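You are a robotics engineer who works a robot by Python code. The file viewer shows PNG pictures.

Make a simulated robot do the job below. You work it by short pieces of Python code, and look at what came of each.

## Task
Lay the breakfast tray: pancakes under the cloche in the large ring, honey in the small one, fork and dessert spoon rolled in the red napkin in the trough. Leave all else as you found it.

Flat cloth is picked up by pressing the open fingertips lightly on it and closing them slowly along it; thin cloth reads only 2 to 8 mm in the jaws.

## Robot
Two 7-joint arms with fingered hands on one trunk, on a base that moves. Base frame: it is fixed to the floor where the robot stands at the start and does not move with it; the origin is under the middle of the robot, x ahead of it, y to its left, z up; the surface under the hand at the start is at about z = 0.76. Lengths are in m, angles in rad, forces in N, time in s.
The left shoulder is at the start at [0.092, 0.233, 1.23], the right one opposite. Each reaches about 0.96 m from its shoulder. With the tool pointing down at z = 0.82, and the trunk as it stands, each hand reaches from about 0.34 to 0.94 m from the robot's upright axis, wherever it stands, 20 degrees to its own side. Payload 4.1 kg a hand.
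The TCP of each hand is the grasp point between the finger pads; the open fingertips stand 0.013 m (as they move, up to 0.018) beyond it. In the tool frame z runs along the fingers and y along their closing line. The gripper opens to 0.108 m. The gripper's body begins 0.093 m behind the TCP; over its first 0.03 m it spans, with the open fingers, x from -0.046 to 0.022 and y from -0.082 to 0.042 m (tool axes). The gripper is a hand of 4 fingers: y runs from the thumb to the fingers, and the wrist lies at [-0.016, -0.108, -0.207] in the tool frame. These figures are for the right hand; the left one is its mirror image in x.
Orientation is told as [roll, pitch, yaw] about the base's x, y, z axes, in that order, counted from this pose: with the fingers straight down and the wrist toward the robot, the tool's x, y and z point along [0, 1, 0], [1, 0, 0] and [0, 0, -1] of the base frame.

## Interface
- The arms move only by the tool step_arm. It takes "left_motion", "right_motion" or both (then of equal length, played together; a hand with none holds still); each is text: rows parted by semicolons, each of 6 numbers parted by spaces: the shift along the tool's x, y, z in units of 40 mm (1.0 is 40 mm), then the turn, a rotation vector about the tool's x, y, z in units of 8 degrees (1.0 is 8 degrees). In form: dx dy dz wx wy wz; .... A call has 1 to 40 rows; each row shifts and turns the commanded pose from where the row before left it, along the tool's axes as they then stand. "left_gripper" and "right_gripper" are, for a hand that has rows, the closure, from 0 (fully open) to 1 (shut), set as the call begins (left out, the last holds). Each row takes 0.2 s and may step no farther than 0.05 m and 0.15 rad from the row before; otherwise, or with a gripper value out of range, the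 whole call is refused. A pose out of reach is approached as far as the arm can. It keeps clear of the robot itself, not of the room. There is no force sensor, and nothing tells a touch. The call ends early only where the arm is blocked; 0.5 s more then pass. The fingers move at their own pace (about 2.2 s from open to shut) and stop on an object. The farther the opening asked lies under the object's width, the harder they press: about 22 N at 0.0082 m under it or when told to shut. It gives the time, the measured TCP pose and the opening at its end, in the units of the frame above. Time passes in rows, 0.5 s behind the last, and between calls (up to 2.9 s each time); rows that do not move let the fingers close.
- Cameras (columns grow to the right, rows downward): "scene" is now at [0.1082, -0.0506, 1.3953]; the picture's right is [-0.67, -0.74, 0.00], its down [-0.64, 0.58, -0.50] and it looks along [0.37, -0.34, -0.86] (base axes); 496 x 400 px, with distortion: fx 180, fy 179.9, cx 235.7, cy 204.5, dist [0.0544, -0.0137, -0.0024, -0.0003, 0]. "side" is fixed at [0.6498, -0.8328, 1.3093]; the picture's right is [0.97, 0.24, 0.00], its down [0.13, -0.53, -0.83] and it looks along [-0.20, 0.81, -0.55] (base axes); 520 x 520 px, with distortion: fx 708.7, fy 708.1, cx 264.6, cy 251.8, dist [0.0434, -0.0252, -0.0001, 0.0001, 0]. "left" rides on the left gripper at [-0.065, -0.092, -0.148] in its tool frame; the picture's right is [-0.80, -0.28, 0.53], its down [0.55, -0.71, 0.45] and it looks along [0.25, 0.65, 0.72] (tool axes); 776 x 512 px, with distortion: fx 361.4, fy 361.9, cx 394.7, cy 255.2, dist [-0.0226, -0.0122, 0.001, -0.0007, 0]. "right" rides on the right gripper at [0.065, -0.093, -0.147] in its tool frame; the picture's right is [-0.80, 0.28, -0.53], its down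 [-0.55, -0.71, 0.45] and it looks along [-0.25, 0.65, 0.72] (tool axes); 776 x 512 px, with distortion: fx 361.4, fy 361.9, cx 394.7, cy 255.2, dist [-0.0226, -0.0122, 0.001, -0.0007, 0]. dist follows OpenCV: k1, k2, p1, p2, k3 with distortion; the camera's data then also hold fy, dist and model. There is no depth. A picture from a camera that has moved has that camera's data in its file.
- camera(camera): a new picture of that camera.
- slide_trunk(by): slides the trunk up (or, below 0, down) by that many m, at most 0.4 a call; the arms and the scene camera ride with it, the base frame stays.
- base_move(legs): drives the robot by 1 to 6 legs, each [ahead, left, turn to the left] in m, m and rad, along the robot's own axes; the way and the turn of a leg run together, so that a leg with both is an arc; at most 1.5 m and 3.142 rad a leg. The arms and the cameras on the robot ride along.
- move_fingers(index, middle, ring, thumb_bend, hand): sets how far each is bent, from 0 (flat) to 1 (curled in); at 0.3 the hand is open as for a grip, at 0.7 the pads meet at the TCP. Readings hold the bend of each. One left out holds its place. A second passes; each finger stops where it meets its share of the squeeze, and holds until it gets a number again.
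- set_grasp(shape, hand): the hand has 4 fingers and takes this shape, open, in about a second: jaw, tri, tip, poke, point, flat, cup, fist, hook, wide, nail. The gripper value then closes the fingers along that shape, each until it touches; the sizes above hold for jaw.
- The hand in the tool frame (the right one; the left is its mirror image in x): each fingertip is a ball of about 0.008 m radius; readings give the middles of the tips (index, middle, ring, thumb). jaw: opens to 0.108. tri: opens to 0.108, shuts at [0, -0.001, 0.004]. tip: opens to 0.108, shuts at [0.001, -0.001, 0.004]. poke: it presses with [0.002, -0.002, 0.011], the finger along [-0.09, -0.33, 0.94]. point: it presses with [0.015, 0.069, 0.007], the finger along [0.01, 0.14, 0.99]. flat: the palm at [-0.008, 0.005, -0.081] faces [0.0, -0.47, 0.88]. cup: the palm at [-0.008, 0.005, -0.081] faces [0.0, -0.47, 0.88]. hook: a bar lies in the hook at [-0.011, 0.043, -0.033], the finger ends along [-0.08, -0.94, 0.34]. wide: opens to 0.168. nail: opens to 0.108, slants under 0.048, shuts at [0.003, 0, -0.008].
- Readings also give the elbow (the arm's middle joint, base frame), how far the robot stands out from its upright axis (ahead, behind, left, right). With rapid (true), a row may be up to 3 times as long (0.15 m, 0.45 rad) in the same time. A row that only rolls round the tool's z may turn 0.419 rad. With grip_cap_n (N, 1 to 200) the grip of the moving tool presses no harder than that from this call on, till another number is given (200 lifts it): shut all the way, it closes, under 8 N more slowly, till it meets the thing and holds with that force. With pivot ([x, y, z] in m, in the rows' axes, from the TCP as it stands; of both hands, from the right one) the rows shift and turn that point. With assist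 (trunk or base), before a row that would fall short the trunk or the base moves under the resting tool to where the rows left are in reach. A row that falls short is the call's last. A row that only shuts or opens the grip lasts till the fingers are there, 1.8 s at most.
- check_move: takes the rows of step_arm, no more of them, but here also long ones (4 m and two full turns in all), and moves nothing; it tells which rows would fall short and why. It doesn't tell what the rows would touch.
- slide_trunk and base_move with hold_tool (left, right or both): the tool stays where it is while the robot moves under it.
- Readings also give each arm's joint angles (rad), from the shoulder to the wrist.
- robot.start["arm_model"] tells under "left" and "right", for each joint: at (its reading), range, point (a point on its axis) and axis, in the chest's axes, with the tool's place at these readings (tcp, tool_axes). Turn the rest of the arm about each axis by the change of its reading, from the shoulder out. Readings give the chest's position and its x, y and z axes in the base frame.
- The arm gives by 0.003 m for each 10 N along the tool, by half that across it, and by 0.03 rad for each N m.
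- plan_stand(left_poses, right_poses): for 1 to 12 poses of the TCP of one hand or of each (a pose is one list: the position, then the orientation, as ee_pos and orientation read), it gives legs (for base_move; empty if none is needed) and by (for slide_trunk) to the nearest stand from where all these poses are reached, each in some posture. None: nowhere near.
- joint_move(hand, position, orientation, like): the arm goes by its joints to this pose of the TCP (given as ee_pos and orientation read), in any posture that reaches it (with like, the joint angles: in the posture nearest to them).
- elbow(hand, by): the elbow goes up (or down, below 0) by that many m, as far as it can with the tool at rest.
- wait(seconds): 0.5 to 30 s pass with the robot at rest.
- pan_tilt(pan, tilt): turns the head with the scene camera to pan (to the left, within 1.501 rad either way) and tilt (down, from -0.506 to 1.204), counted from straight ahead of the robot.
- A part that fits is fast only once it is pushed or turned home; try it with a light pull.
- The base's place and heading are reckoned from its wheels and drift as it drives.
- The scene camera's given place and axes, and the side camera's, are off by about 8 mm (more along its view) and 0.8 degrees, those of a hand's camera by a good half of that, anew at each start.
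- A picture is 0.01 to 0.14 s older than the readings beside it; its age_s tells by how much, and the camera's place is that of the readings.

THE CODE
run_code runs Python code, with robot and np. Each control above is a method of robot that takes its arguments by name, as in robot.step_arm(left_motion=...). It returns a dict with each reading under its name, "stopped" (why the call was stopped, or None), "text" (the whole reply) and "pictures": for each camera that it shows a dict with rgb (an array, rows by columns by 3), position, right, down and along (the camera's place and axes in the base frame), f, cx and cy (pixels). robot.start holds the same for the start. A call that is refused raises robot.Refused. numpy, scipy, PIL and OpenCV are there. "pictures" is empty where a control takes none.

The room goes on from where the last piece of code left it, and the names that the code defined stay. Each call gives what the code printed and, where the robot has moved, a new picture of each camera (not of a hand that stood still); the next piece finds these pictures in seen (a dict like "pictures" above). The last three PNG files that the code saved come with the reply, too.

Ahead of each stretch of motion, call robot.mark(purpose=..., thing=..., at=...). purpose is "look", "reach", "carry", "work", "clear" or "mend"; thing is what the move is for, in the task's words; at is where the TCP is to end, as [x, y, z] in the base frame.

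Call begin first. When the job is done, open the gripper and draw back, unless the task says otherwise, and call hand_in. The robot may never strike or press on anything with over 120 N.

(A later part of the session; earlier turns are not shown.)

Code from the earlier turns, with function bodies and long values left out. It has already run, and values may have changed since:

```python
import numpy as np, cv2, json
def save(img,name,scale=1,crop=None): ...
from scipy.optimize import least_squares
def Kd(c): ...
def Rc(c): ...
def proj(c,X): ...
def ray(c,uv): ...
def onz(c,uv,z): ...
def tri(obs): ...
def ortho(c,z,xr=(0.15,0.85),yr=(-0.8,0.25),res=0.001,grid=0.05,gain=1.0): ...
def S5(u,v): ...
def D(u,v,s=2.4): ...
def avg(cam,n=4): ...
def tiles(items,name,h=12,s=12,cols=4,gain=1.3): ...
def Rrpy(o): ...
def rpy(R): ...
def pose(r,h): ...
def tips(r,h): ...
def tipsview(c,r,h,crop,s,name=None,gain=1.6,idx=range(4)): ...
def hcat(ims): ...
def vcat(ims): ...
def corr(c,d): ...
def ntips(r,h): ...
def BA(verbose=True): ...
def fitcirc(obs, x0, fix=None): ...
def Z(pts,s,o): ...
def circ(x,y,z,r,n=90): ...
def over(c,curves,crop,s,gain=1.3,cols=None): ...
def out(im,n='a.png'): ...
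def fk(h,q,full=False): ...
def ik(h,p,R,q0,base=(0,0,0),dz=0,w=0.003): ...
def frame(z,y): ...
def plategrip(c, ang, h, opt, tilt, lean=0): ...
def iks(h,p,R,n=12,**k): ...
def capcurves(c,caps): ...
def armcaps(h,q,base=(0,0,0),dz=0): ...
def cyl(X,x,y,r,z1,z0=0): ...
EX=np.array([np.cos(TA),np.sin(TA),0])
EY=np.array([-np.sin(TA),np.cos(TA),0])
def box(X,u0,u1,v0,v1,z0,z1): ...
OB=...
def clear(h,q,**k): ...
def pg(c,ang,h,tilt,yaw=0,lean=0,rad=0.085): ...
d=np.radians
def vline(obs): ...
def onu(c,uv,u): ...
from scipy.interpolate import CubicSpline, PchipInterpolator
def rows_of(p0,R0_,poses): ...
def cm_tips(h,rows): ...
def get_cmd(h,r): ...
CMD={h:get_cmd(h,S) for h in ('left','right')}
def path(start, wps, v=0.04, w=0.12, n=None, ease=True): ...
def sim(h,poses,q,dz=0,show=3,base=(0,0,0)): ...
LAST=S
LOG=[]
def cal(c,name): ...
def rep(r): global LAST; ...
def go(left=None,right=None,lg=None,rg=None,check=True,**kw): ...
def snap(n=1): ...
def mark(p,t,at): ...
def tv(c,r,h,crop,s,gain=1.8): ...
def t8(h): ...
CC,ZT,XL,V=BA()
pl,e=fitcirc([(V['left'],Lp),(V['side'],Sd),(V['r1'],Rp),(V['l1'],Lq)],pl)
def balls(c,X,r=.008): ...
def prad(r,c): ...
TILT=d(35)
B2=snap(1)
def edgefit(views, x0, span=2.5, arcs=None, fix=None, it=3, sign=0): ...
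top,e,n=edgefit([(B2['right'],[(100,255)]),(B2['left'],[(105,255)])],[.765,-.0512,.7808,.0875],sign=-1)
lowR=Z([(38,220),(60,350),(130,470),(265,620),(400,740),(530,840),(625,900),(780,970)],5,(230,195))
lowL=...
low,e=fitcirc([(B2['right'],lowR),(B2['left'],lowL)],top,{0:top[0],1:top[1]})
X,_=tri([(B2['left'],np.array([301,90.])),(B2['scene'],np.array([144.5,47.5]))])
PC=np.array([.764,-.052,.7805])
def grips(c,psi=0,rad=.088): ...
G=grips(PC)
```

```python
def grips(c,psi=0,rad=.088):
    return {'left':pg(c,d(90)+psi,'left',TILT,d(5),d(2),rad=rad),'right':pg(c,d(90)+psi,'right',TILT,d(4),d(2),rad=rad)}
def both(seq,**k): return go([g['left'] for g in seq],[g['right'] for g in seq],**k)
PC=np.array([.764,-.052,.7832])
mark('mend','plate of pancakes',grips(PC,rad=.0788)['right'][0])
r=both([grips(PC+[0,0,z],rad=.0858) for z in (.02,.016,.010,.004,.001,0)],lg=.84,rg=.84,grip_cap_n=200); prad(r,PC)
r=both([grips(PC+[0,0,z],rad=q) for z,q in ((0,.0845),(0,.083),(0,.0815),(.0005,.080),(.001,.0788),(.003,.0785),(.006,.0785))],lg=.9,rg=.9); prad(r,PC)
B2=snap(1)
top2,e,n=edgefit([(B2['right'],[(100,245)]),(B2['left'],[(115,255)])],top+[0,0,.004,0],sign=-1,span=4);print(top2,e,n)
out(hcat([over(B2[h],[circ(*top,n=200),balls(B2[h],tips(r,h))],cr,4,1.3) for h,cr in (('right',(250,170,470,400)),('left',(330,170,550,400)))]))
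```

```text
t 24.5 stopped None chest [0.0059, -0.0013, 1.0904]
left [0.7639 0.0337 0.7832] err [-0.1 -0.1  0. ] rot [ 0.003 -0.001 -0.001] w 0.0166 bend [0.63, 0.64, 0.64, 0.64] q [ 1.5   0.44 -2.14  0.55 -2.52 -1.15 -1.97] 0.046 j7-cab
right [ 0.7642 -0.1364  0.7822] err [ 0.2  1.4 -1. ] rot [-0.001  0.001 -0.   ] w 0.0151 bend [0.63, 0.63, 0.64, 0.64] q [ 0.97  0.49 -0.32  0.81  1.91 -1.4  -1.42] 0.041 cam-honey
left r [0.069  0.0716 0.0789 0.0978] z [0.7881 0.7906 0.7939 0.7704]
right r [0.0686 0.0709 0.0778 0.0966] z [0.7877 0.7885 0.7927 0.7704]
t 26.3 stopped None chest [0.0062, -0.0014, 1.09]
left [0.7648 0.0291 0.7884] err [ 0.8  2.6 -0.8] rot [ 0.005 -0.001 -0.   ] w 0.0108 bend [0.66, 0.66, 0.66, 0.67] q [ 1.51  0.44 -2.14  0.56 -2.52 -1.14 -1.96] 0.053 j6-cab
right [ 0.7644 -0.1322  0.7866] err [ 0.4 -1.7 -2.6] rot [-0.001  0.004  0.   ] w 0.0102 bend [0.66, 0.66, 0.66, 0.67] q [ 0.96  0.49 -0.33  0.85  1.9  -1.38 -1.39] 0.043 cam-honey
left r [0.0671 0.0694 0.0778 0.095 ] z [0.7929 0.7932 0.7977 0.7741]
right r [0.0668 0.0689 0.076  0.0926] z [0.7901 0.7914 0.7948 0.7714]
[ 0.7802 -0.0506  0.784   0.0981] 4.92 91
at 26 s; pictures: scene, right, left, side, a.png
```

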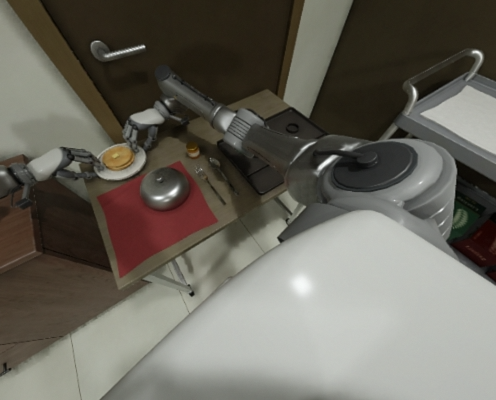

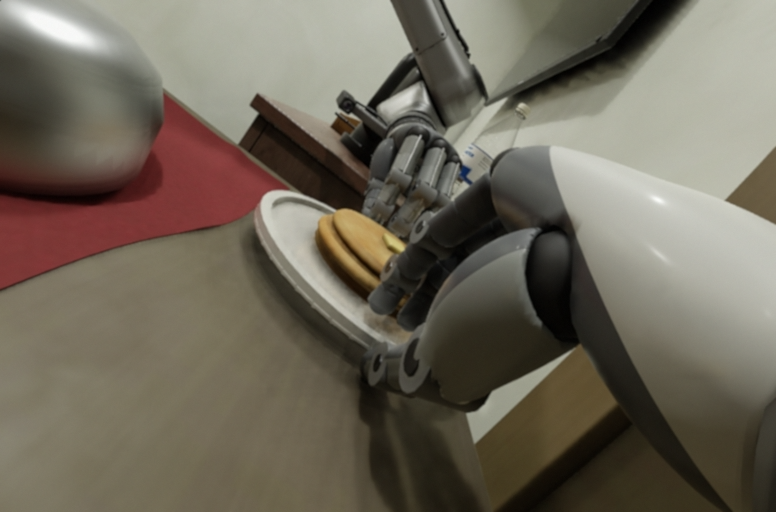

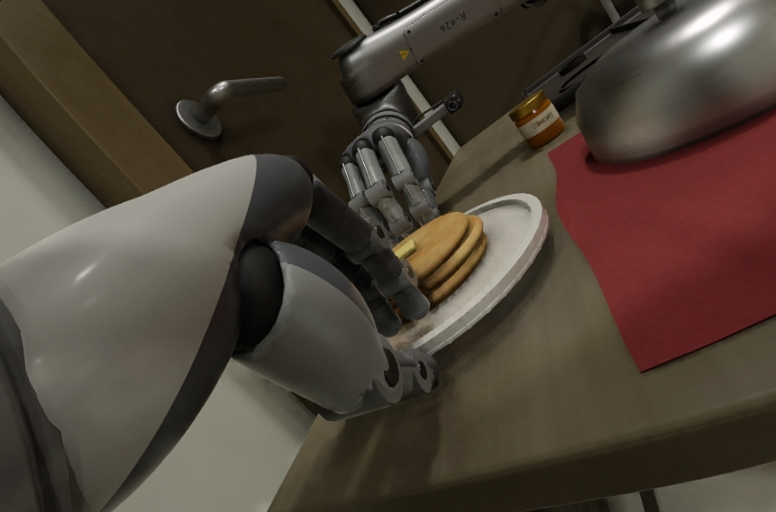

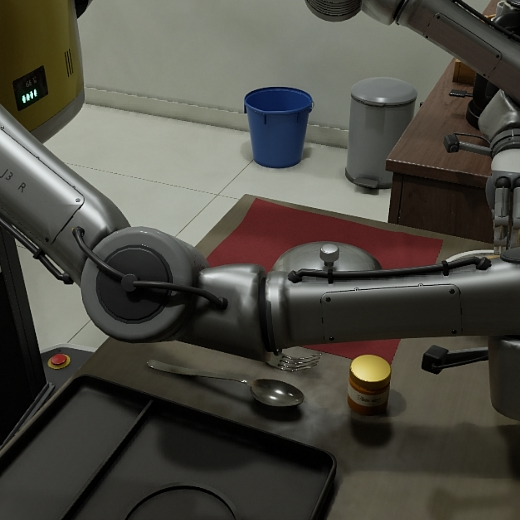

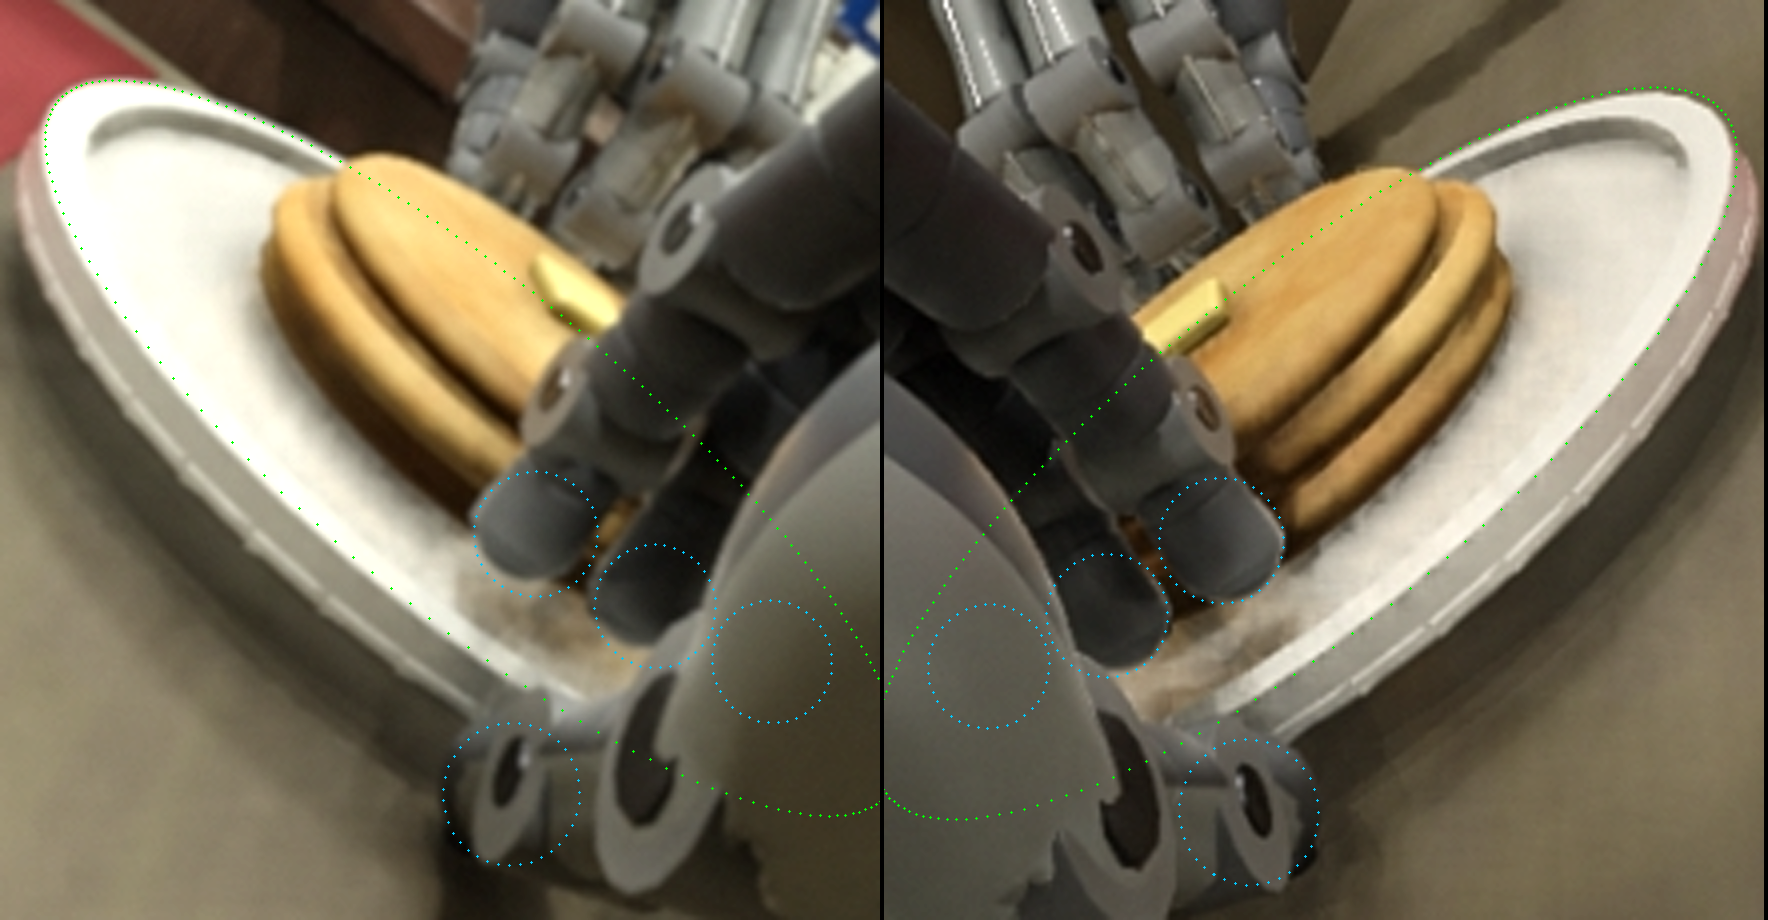

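```python
for r_ in LOG[-2:]: print(r_['t'],r_['left_fingertips'],r_['right_fingertips'])
print(LAST['text'])
for h in ('left','right'):
    c=B2[h]['raw']; p,R=CMD[h]; print(h,'cam-derived shift',c['position']-(p+R@np.array([.065*(1 if h=='right' else -1),-.0925,-.1475])))
for h in ('left','right'):
    print(edgefit([(B2[h],[(100,245)] if h=='right' else [(115,255)])],top,sign=-1,span=2.5,fix={3:.0882,2:.7818}))
out(hcat([over(B2[h],[],cr,9,1.7) for h,cr in (('right',(335,305,435,405)),('left',(370,305,470,405)))]))
```

```text
24.5 [[-0.009, 0.0165, 0.0051], [0.0106, 0.0171, 0.0034], [0.0264, 0.0169, -0.0001], [0.0, -0.0173, 0.0036]] [[0.0097, 0.0162, 0.0042], [-0.0095, 0.0157, 0.0037], [-0.0268, 0.0166, -0.0001], [-0.0003, -0.0167, 0.0027]]
26.3 [[-0.0082, 0.0139, 0.0038], [0.0106, 0.0138, 0.0042], [0.0271, 0.0138, -0.0006], [0.0008, -0.0195, 0.0039]] [[0.0088, 0.013, 0.0045], [-0.0103, 0.0132, 0.0037], [-0.0279, 0.0139, 0.0007], [-0.0005, -0.0189, 0.0054]]
t: 26.3
left_ee_pos: [0.7648, 0.0291, 0.7884]
left_orientation: [0.044, -0.606, -1.509]
left_gripper_width: 0.0108
left_shape: jaw
left_bend: [0.66, 0.66, 0.66, 0.67]
left_fingertips: [[-0.0082, 0.0139, 0.0038], [0.0106, 0.0138, 0.0042], [0.0271, 0.0138, -0.0006], [0.0008, -0.0195, 0.0039]]
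left_joint angles: [1.51, 0.436, -2.138, 0.56, -2.524, -1.141, -1.96]
left_elbow: [0.4722, 0.267, 1.0772]
right_ee_pos: [0.7644, -0.1322, 0.7866]
right_orientation: [-0.038, -0.609, 1.523]
right_gripper_width: 0.0102
right_shape: jaw
right_bend: [0.66, 0.66, 0.66, 0.67]
right_fingertips: [[0.0088, 0.013, 0.0045], [-0.0103, 0.0132, 0.0037], [-0.0279, 0.0139, 0.0007], [-0.0005, -0.0189, 0.0054]]
right_joint angles: [0.963, 0.49, -0.328, 0.852, 1.899, -1.382, -1.388]
right_elbow: [0.4157, -0.3542, 0.9363]
left joints allow a turn about the tool's z of: [0.175, -3.491]
right joints allow a turn about the tool's z of: [3.84, -0.175]
trunk travel left (down, up): [-0.597, 0.343]
robot x, y, heading: [-0.0031, 0.0008, -0.0]
stands out: [0.834, 0.289, 0.347, 0.43]
chest position: [0.0062, -0.0014, 1.09]
chest axes: [[1.0, 0.0001, -0.0061], [-0.0001, 1.0, 0.0006], [0.0061, -0.0006, 1.0]]
head pan, tilt: [-0.731, 1.038]
left cam-derived shift [ 0.0003  0.0011 -0.001 ]
right cam-derived shift [-0.0006 -0.0008 -0.0019]
(array([ 0.7654, -0.0525,  0.7818,  0.0882]), np.float64(0.75), 46)
(array([ 0.7628, -0.0497,  0.7818,  0.0882]), np.float64(2.66), 49)
at 26 s; pictures: a.png
```

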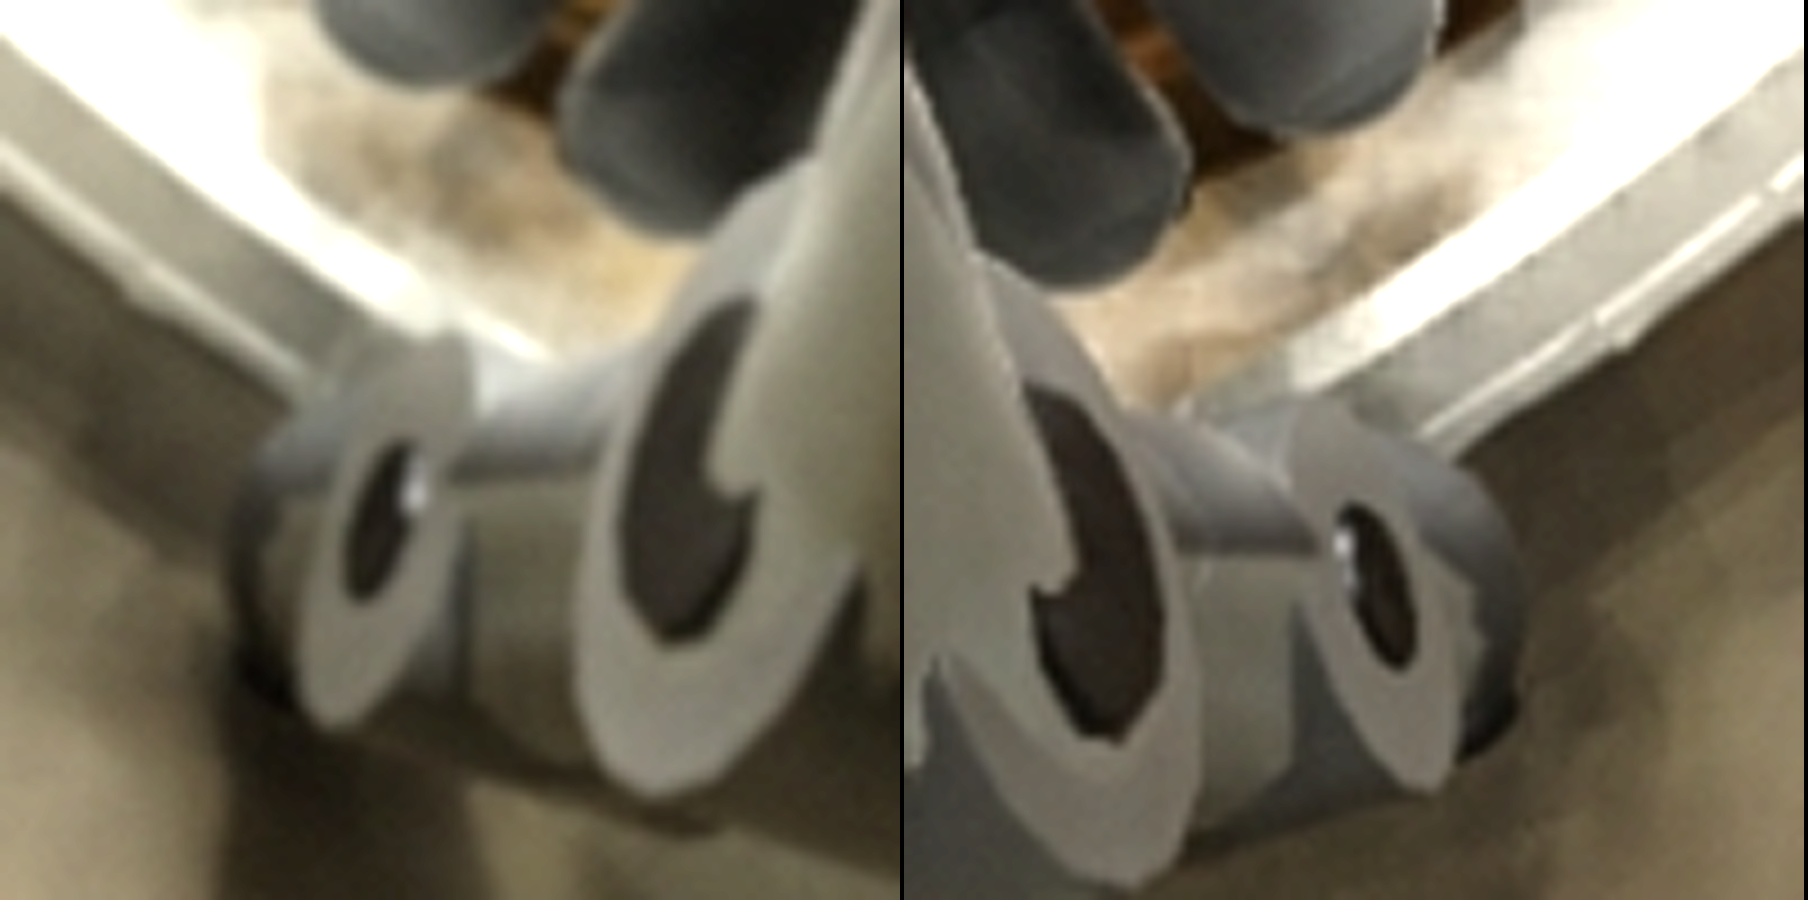

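```python
r=both([grips(PC+[0,0,z],rad=q) for z,q in ((.0065,.0775),(.008,.0765),(.010,.0762),(.013,.0762),(.016,.0762))]); prad(r,PC)
print(r['left_fingertips'],r['right_fingertips'])
B2=snap(1)
out(hcat([over(B2[h],[circ(*top,n=200),circ(*(top+[0,0,.008,0]),n=200),balls(B2[h],tips(r,h))],cr,4,1.3) for h,cr in (('right',(240,170,460,400)),('left',(340,170,560,400)))]))
```

```text
t 27.8 stopped None chest [0.0062, -0.0013, 1.09]
left [0.7651 0.0307 0.7965] err [ 1.1  6.5 -2.7] rot [ 0.01  -0.002 -0.001] w 0.0107 bend [0.66, 0.66, 0.66, 0.66] q [ 1.53  0.46 -2.14  0.6  -2.52 -1.13 -1.96] 0.061 j7-cab
right [ 0.7654 -0.133   0.798 ] err [ 1.4 -4.8 -1.2] rot [-0.006  0.003 -0.003] w 0.0116 bend [0.65, 0.66, 0.66, 0.66] q [ 0.96  0.51 -0.33  0.9   1.9  -1.38 -1.35] 0.051 j6-handle
left r [0.0687 0.071  0.0794 0.0931] z [0.8009 0.8012 0.8058 0.7858]
right r [0.0674 0.0699 0.0772 0.0922] z [0.8014 0.8028 0.8062 0.7869]
[[-0.0082, 0.0139, 0.0038], [0.0106, 0.0138, 0.0042], [0.0271, 0.0138, -0.0006], [0.0002, -0.0146, 0.003]] [[0.0088, 0.013, 0.0045], [-0.0103, 0.0132, 0.0037], [-0.0279, 0.0139, 0.0007], [-0.0004, -0.0155, 0.0028]]
at 28 s; pictures: scene, right, left, side, a.png
```

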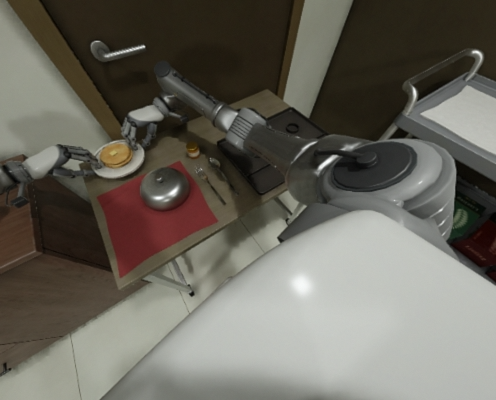

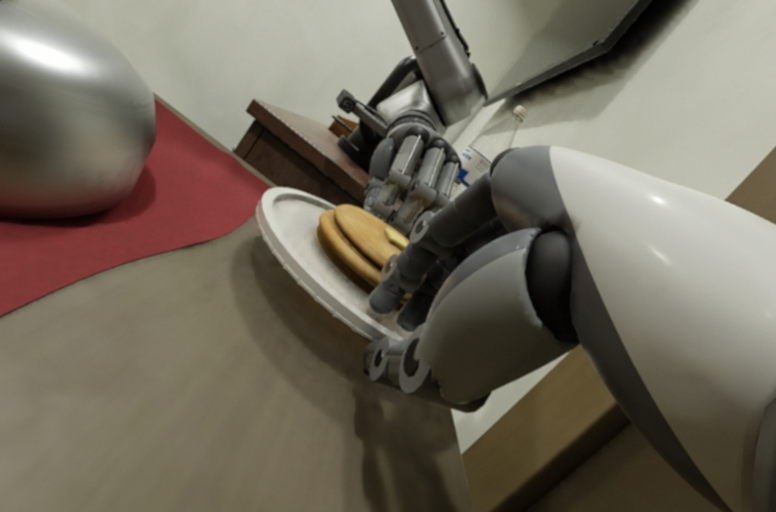

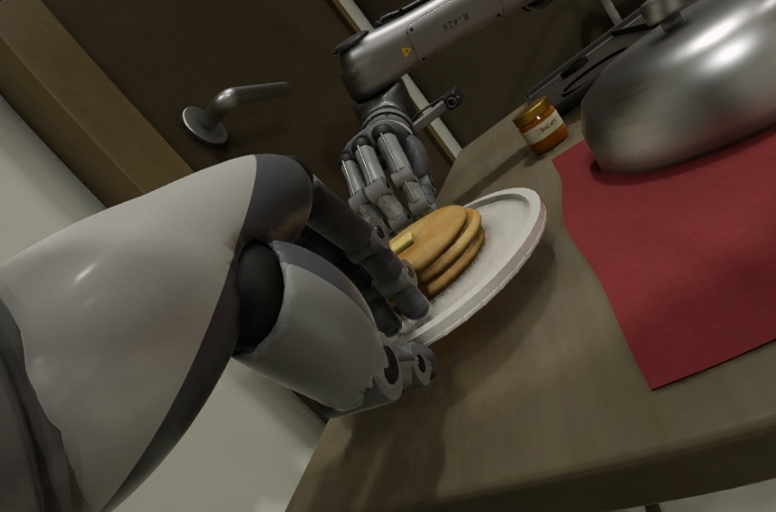

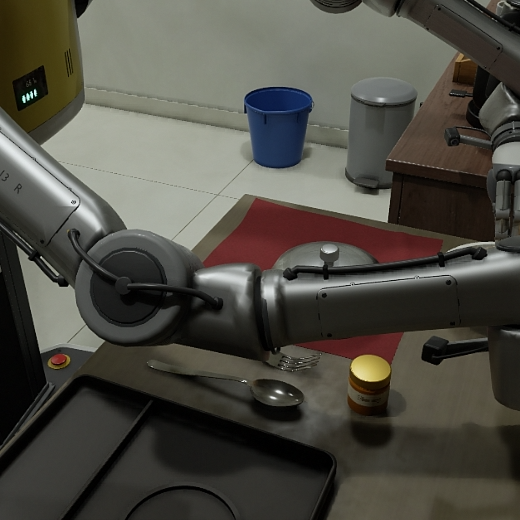

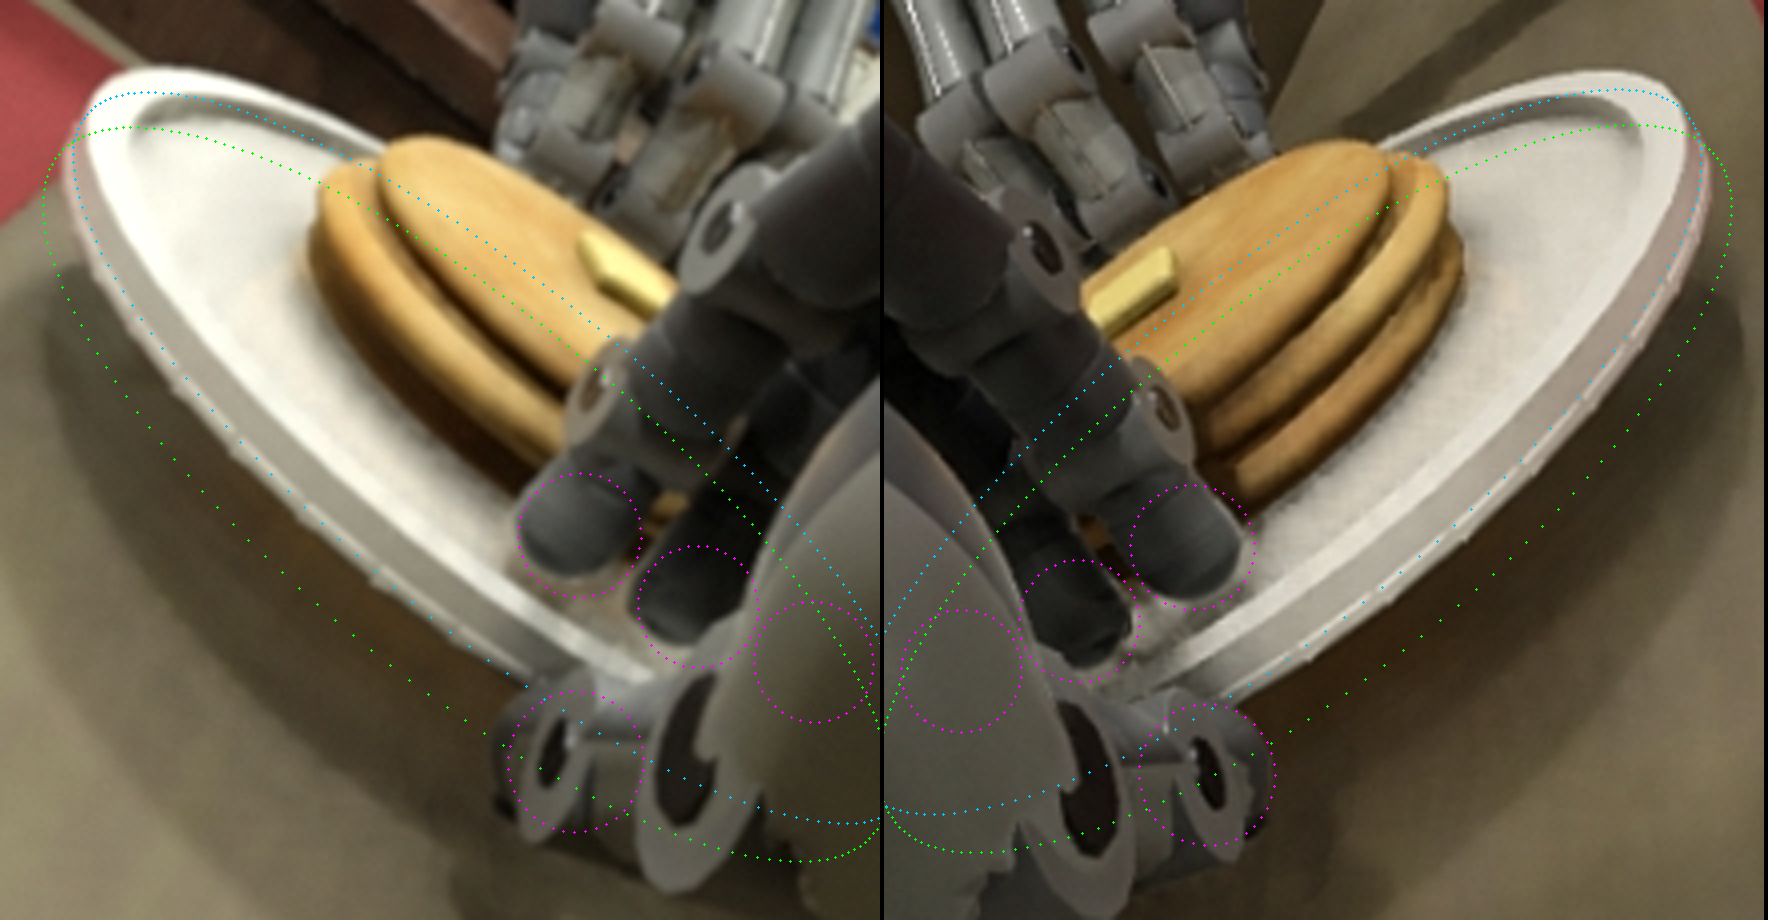

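```python
def circ3(x,t):
    # x: cx,cy,cz,r,sx,sy (slopes)
    t=np.asarray(t); dx=x[3]*np.cos(t);dy=x[3]*np.sin(t); return np.c_[x[0]+dx,x[1]+dy,x[2]+x[4]*dx+x[5]*dy]
def edge3(views,x0,free,span=2.5,sign=-1,it=4,step=3.):
    x=np.array(x0,float)
    for k in range(it):
        obs=[]
        for vw in views:
            c,arcs=vw[:2]; sg=vw[2] if len(vw)>2 else sign
            g=cv2.GaussianBlur(c['rgb'].astype(np.float32).mean(2),(0,0),.6)
            for a0,a1 in arcs:
                for t in np.radians(np.arange(a0,a1,step)):
                    u=proj(c,circ3(x,[t,t+.01])); tn=u[1]-u[0];tn/=np.linalg.norm(tn); n=np.array([tn[1],-tn[0]])
                    if n@(u[0]-proj(c,x[:3])[0])<0:n=-n
                    if not(3<u[0,0]<g.shape[1]-4 and 3<u[0,1]<g.shape[0]-4): continue
                    s=np.arange(-span,span+.01,.1); q=(u[0]+np.outer(s,n)).astype(np.float32)
                    v=sum(cv2.remap(g,q[None,:,0]+np.float32(e*tn[0]),q[None,:,1]+np.float32(e*tn[1]),cv2.INTER_CUBIC)[0] for e in(-1,0,1))
                    gr=np.convolve(np.gradient(v),np.ones(5)/5,'same'); gr=np.abs(gr) if sg==0 else gr*sg; i=np.argmax(gr)
                    if 1<i<len(s)-2: obs.append((c,t,q[i],n))
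        def res(y):
            z=x.copy(); z[free]=y; return [ (proj(c,circ3(z,[t]))[0]-q)@n for c,t,q,n in obs]
        o=least_squares(res,x[free],loss='soft_l1',f_scale=.5,x_scale=.003); x[free]=o.x
    return x,round(float(np.median(np.abs(o.fun))),2),len(obs)
TT=np.linspace(0,2*np.pi,200)
px,e,n=edge3([(B2['right'],[(110,245)]),(B2['left'],[(115,255)])],[.765,-.052,.796,.0882,0,0],[0,1,2,4,5]); print(px,e,n)
# ring inner top edge
Ri=Z([(280,110),(400,147),(500,235),(565,350),(108,300),(130,430),(200,540),(300,610),(420,625),(500,598)],5,(320,220))
Si_=Z([(740,463),(510,590),(600,503),(850,490),(940,595)],4,(0,370))
ri,e=fitcirc([(V['right'],Ri),(V['side'],Si_)],[.48,-.48,.767,.052]);print('ring inner',ri,e)
out(hcat([over(B2[h],[circ3(px,TT)],cr,4,1.1) for h,cr in (('right',(240,170,460,400)),('left',(340,170,560,400)))]))
out(vcat([hcat([over(V['right'],[circ(*ri)],(320,225,460,365),6,2.2),over(V['l1'],[circ(*ri)],(590,45,700,135),9,3.5)]),hcat([over(V['side'],[circ(*ri)],(110,460,260,520),7,2.5),over(B2['scene'],[circ(*ri)],(215,105,325,175),7,2.5)])]),'b.png')
```

```text
[ 0.7636 -0.0518  0.7968  0.0882  0.026   0.0024] 0.42 92
ring inner [ 0.4838 -0.4814  0.7684  0.0511] 0.52
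at 28 s; pictures: a.png, b.png
```

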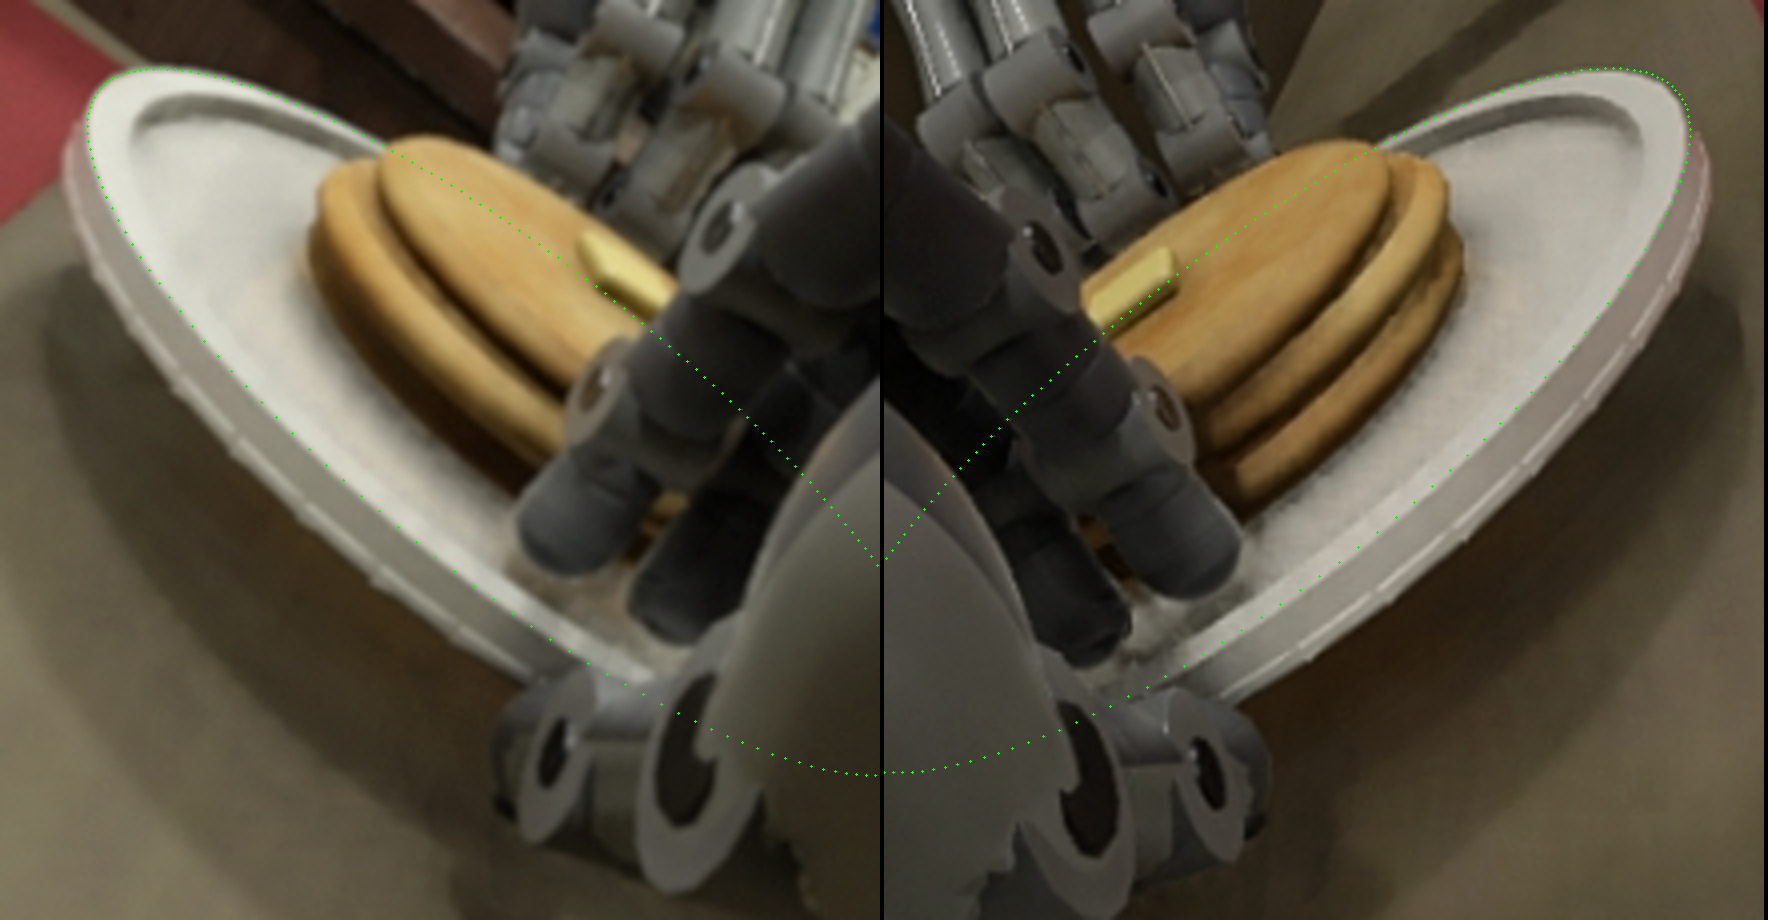

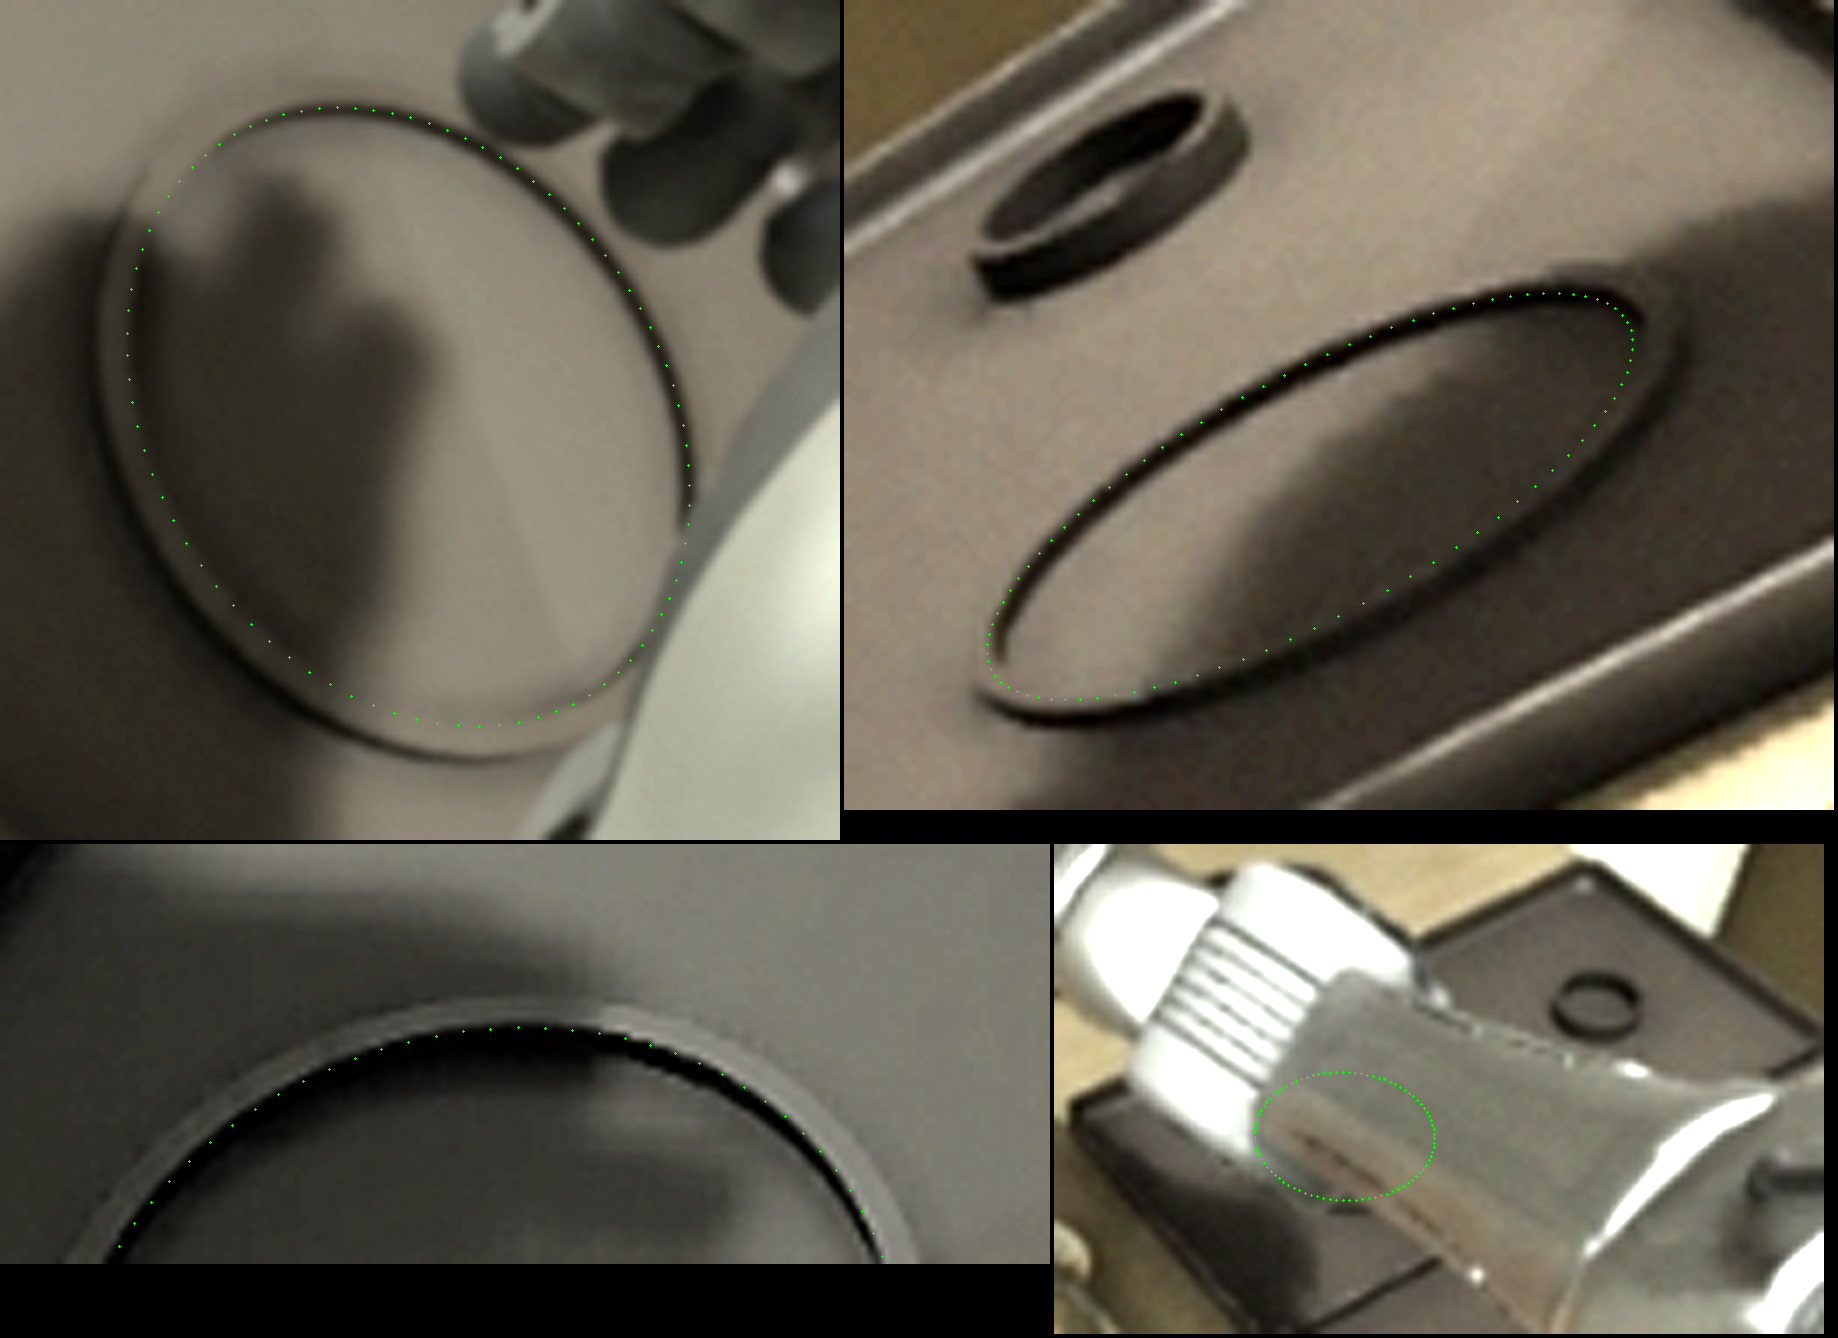

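```python
RC=np.array([.4836,-.4814,.7887]); RQ=.0762; PSI=d(-14)
c0=PC+[0,0,.016]; c1=RC+[0,0,.015]
wp=np.array([c0,[.756,-.060,.835],[.725,-.11,.866],[.63,-.27,.872],[.52,-.425,.858],[.487,-.476,.826],c1])
sl=np.r_[0,np.cumsum(np.linalg.norm(np.diff(wp,axis=0),axis=1)*[1.6,1.2,1,1,1.3,1.8])]; f=PchipInterpolator(sl/sl[-1],wp)
N=30; tt=np.arange(1,N+1)/N; ss=.5*(1-np.cos(np.pi*tt))*.7+.3*tt
cs=f(ss); fr=np.clip((c0[1]-cs[:,1])/(c0[1]-c1[1]),0,1)
seq=[grips(c,PSI*k,RQ) for c,k in zip(cs,fr)]
print(np.linalg.norm(np.diff(np.vstack([c0,cs]),axis=0),axis=1).round(3))
for h in ('left','right'): sim(h,[g[h] for g in seq],LAST[h+'_joint angles'],dz=-.12,show=4)
fin=[grips(RC+[0,0,-.006],PSI,RQ),grips(RC+[0,0,-.006],PSI,.088),grips(RC+[0,0,.04],PSI,.09)]
print(robot.check_move(left_motion=rows_of(*CMD['left'],[g['left'] for g in seq+fin]),right_motion=rows_of(*CMD['right'],[g['right'] for g in seq+fin]))['text'])
```

```text
[0.005 0.007 0.008 0.009 0.01  0.014 0.019 0.022 0.022 0.024 0.027 0.029 0.031 0.031 0.031 0.031 0.032 0.031 0.03  0.028 0.024 0.021 0.02  0.019
 0.015 0.011 0.008 0.007 0.006 0.005]
0 0.000 [ 1.52  0.43 -2.14  0.55 -2.53 -1.15 -1.93] [0.47 0.27 1.08] 0.061 j6-cab
4 0.000 [ 1.6   0.49 -2.15  0.7  -2.5  -1.09 -1.94] [0.47 0.28 1.12] 0.093 j6-cab
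8 0.000 [ 1.72  0.5  -2.15  0.91 -2.45 -0.96 -1.98] [0.47 0.27 1.17] 0.133 j6-cab
12 0.000 [ 1.78  0.41 -2.1   1.04 -2.39 -0.81 -2.03] [0.47 0.22 1.18] 0.101 palm-cloche
16 0.000 [ 1.82  0.26 -2.03  1.08 -2.34 -0.67 -2.06] [0.46 0.16 1.18] 0.083 cam-cloche
20 0.000 [ 1.84  0.08 -1.97  1.04 -2.31 -0.57 -2.06] [0.45 0.1  1.17] 0.082 j6-cloche
24 0.000 [ 1.82 -0.08 -1.96  0.91 -2.32 -0.55 -2.03] [0.43 0.05 1.14] 0.078 j6-cloche
28 0.000 [ 1.77 -0.14 -1.97  0.83 -2.35 -0.56 -2.04] [0.42 0.03 1.11] 0.053 j6-cloche
29 0.000 [ 1.76 -0.15 -1.97  0.82 -2.35 -0.57 -2.04] [0.42 0.03 1.11] 0.048 j6-cloche
0 0.000 [ 0.98  0.49 -0.32  0.84  1.9  -1.39 -1.37] [ 0.42 -0.35  0.94] 0.044 j6-handle
4 0.000 [ 0.95  0.54 -0.32  0.99  1.91 -1.37 -1.26] [ 0.41 -0.37  0.94] 0.05 j6-handle
8 0.000 [ 0.82  0.69 -0.27  1.26  1.97 -1.36 -1.13] [ 0.37 -0.44  0.93] 0.087 j7-handle
12 0.000 [ 0.62  0.87 -0.14  1.44  2.07 -1.39 -1.11] [ 0.3  -0.51  0.92] 0.081 upper-tray
16 0.000 [ 0.38  1.03  0.05  1.5   2.2  -1.45 -1.16] [ 0.21 -0.56  0.93] 0.095 upper-tray
20 0.000 [ 0.16  1.12  0.23  1.46  2.3  -1.55 -1.27] [ 0.14 -0.59  0.94] 0.113 palm-tray
24 0.000 [ 0.06  1.14  0.31  1.34  2.32 -1.65 -1.39] [ 0.12 -0.59  0.94] 0.088 palm-tray
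28 0.000 [ 0.06  1.12  0.3   1.28  2.3  -1.68 -1.45] [ 0.12 -0.59  0.93] 0.061 palm-tray
29 0.000 [ 0.06  1.11  0.3   1.28  2.29 -1.68 -1.46] [ 0.12 -0.59  0.93] 0.056 palm-tray
every row is in reach
left fingertips at the last pose, as now bent (base frame): [[0.495, -0.406, 0.833], [0.513, -0.409, 0.833], [0.53, -0.41, 0.838], [0.507, -0.384, 0.818]]
right fingertips at the last pose, as now bent (base frame): [[0.457, -0.553, 0.831], [0.475, -0.56, 0.833], [0.491, -0.566, 0.837], [0.459, -0.579, 0.817]]
at 28 s; pictures: scene, side
```

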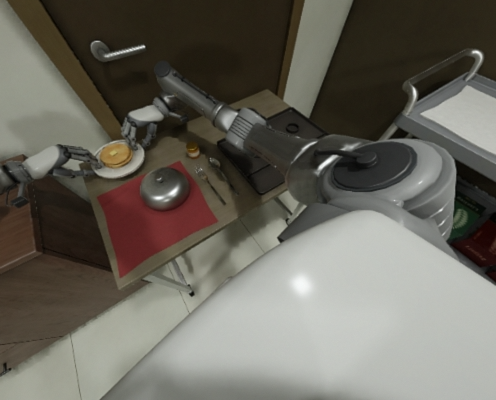

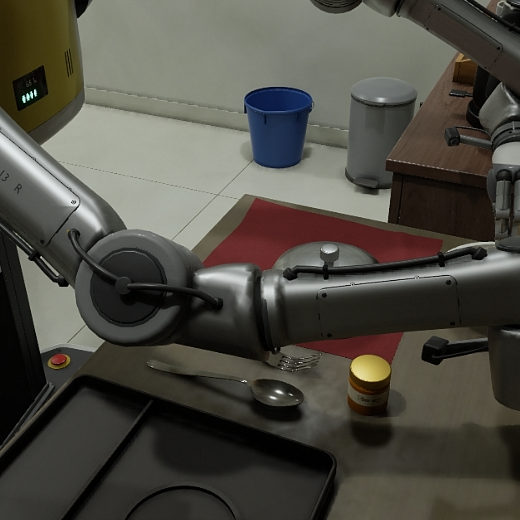

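```python
mark('carry','plate of pancakes',grips(RC,PSI,RQ)['right'][0])
r=both(seq); prad(r,RC)
print(r['left_fingertips'],r['right_fingertips'])
B3=snap(1)
px,e,n=edge3([(B3['right'],[(96,231)]),(B3['left'],[(101,241)]),(B3['side'],[(30,200)])],[RC[0],RC[1],.801,.0882,0.02,0],[0,1,2,4,5]); print(px,e,n)
out(vcat([hcat([over(B3[h],[circ3(px,TT),circ(*ri)],cr,4,1.5) for h,cr in (('right',(240,170,460,400)),('left',(340,170,560,400)))]),over(B3['side'],[circ3(px,TT),circ(*ri)],(50,390,330,520),5,1.3)]))
```

```text
t 34.3 stopped None chest [0.0052, -0.0038, 1.0875]
left [ 0.5047 -0.4057  0.8017] err [ 2.7  1.8 -2. ] rot [ 0.005 -0.001  0.003] w 0.0086 bend [0.65, 0.66, 0.66, 0.67] q [ 1.71 -0.09 -1.81  0.91 -2.61 -0.46 -1.94] 0.051 j6-cloche
right [ 0.463  -0.5581  0.8036] err [-2.2 -2.8 -0.1] rot [ 0.007  0.001 -0.003] w 0.0098 bend [0.66, 0.65, 0.66, 0.66] q [ 0.03  1.15  0.28  1.29  2.35 -1.65 -1.48] 0.063 palm-tray
left r [0.0641 0.0672 0.0761 0.0885] z [0.8048 0.8065 0.811  0.7891]
right r [0.0669 0.0672 0.0756 0.0905] z [0.8077 0.8084 0.8121 0.7924]
[[-0.0093, 0.0134, 0.0051], [0.0106, 0.0138, 0.0042], [0.0271, 0.0138, -0.0006], [-0.0007, -0.0154, 0.0046]] [[0.0083, 0.0127, 0.0037], [-0.0087, 0.0135, 0.004], [-0.0269, 0.0129, -0.0002], [-0.0004, -0.0155, 0.0028]]
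[ 0.483  -0.4791  0.7963  0.0882 -0.0766  0.0123] 0.78 142
at 34 s; pictures: scene, right, left, side, a.png
```

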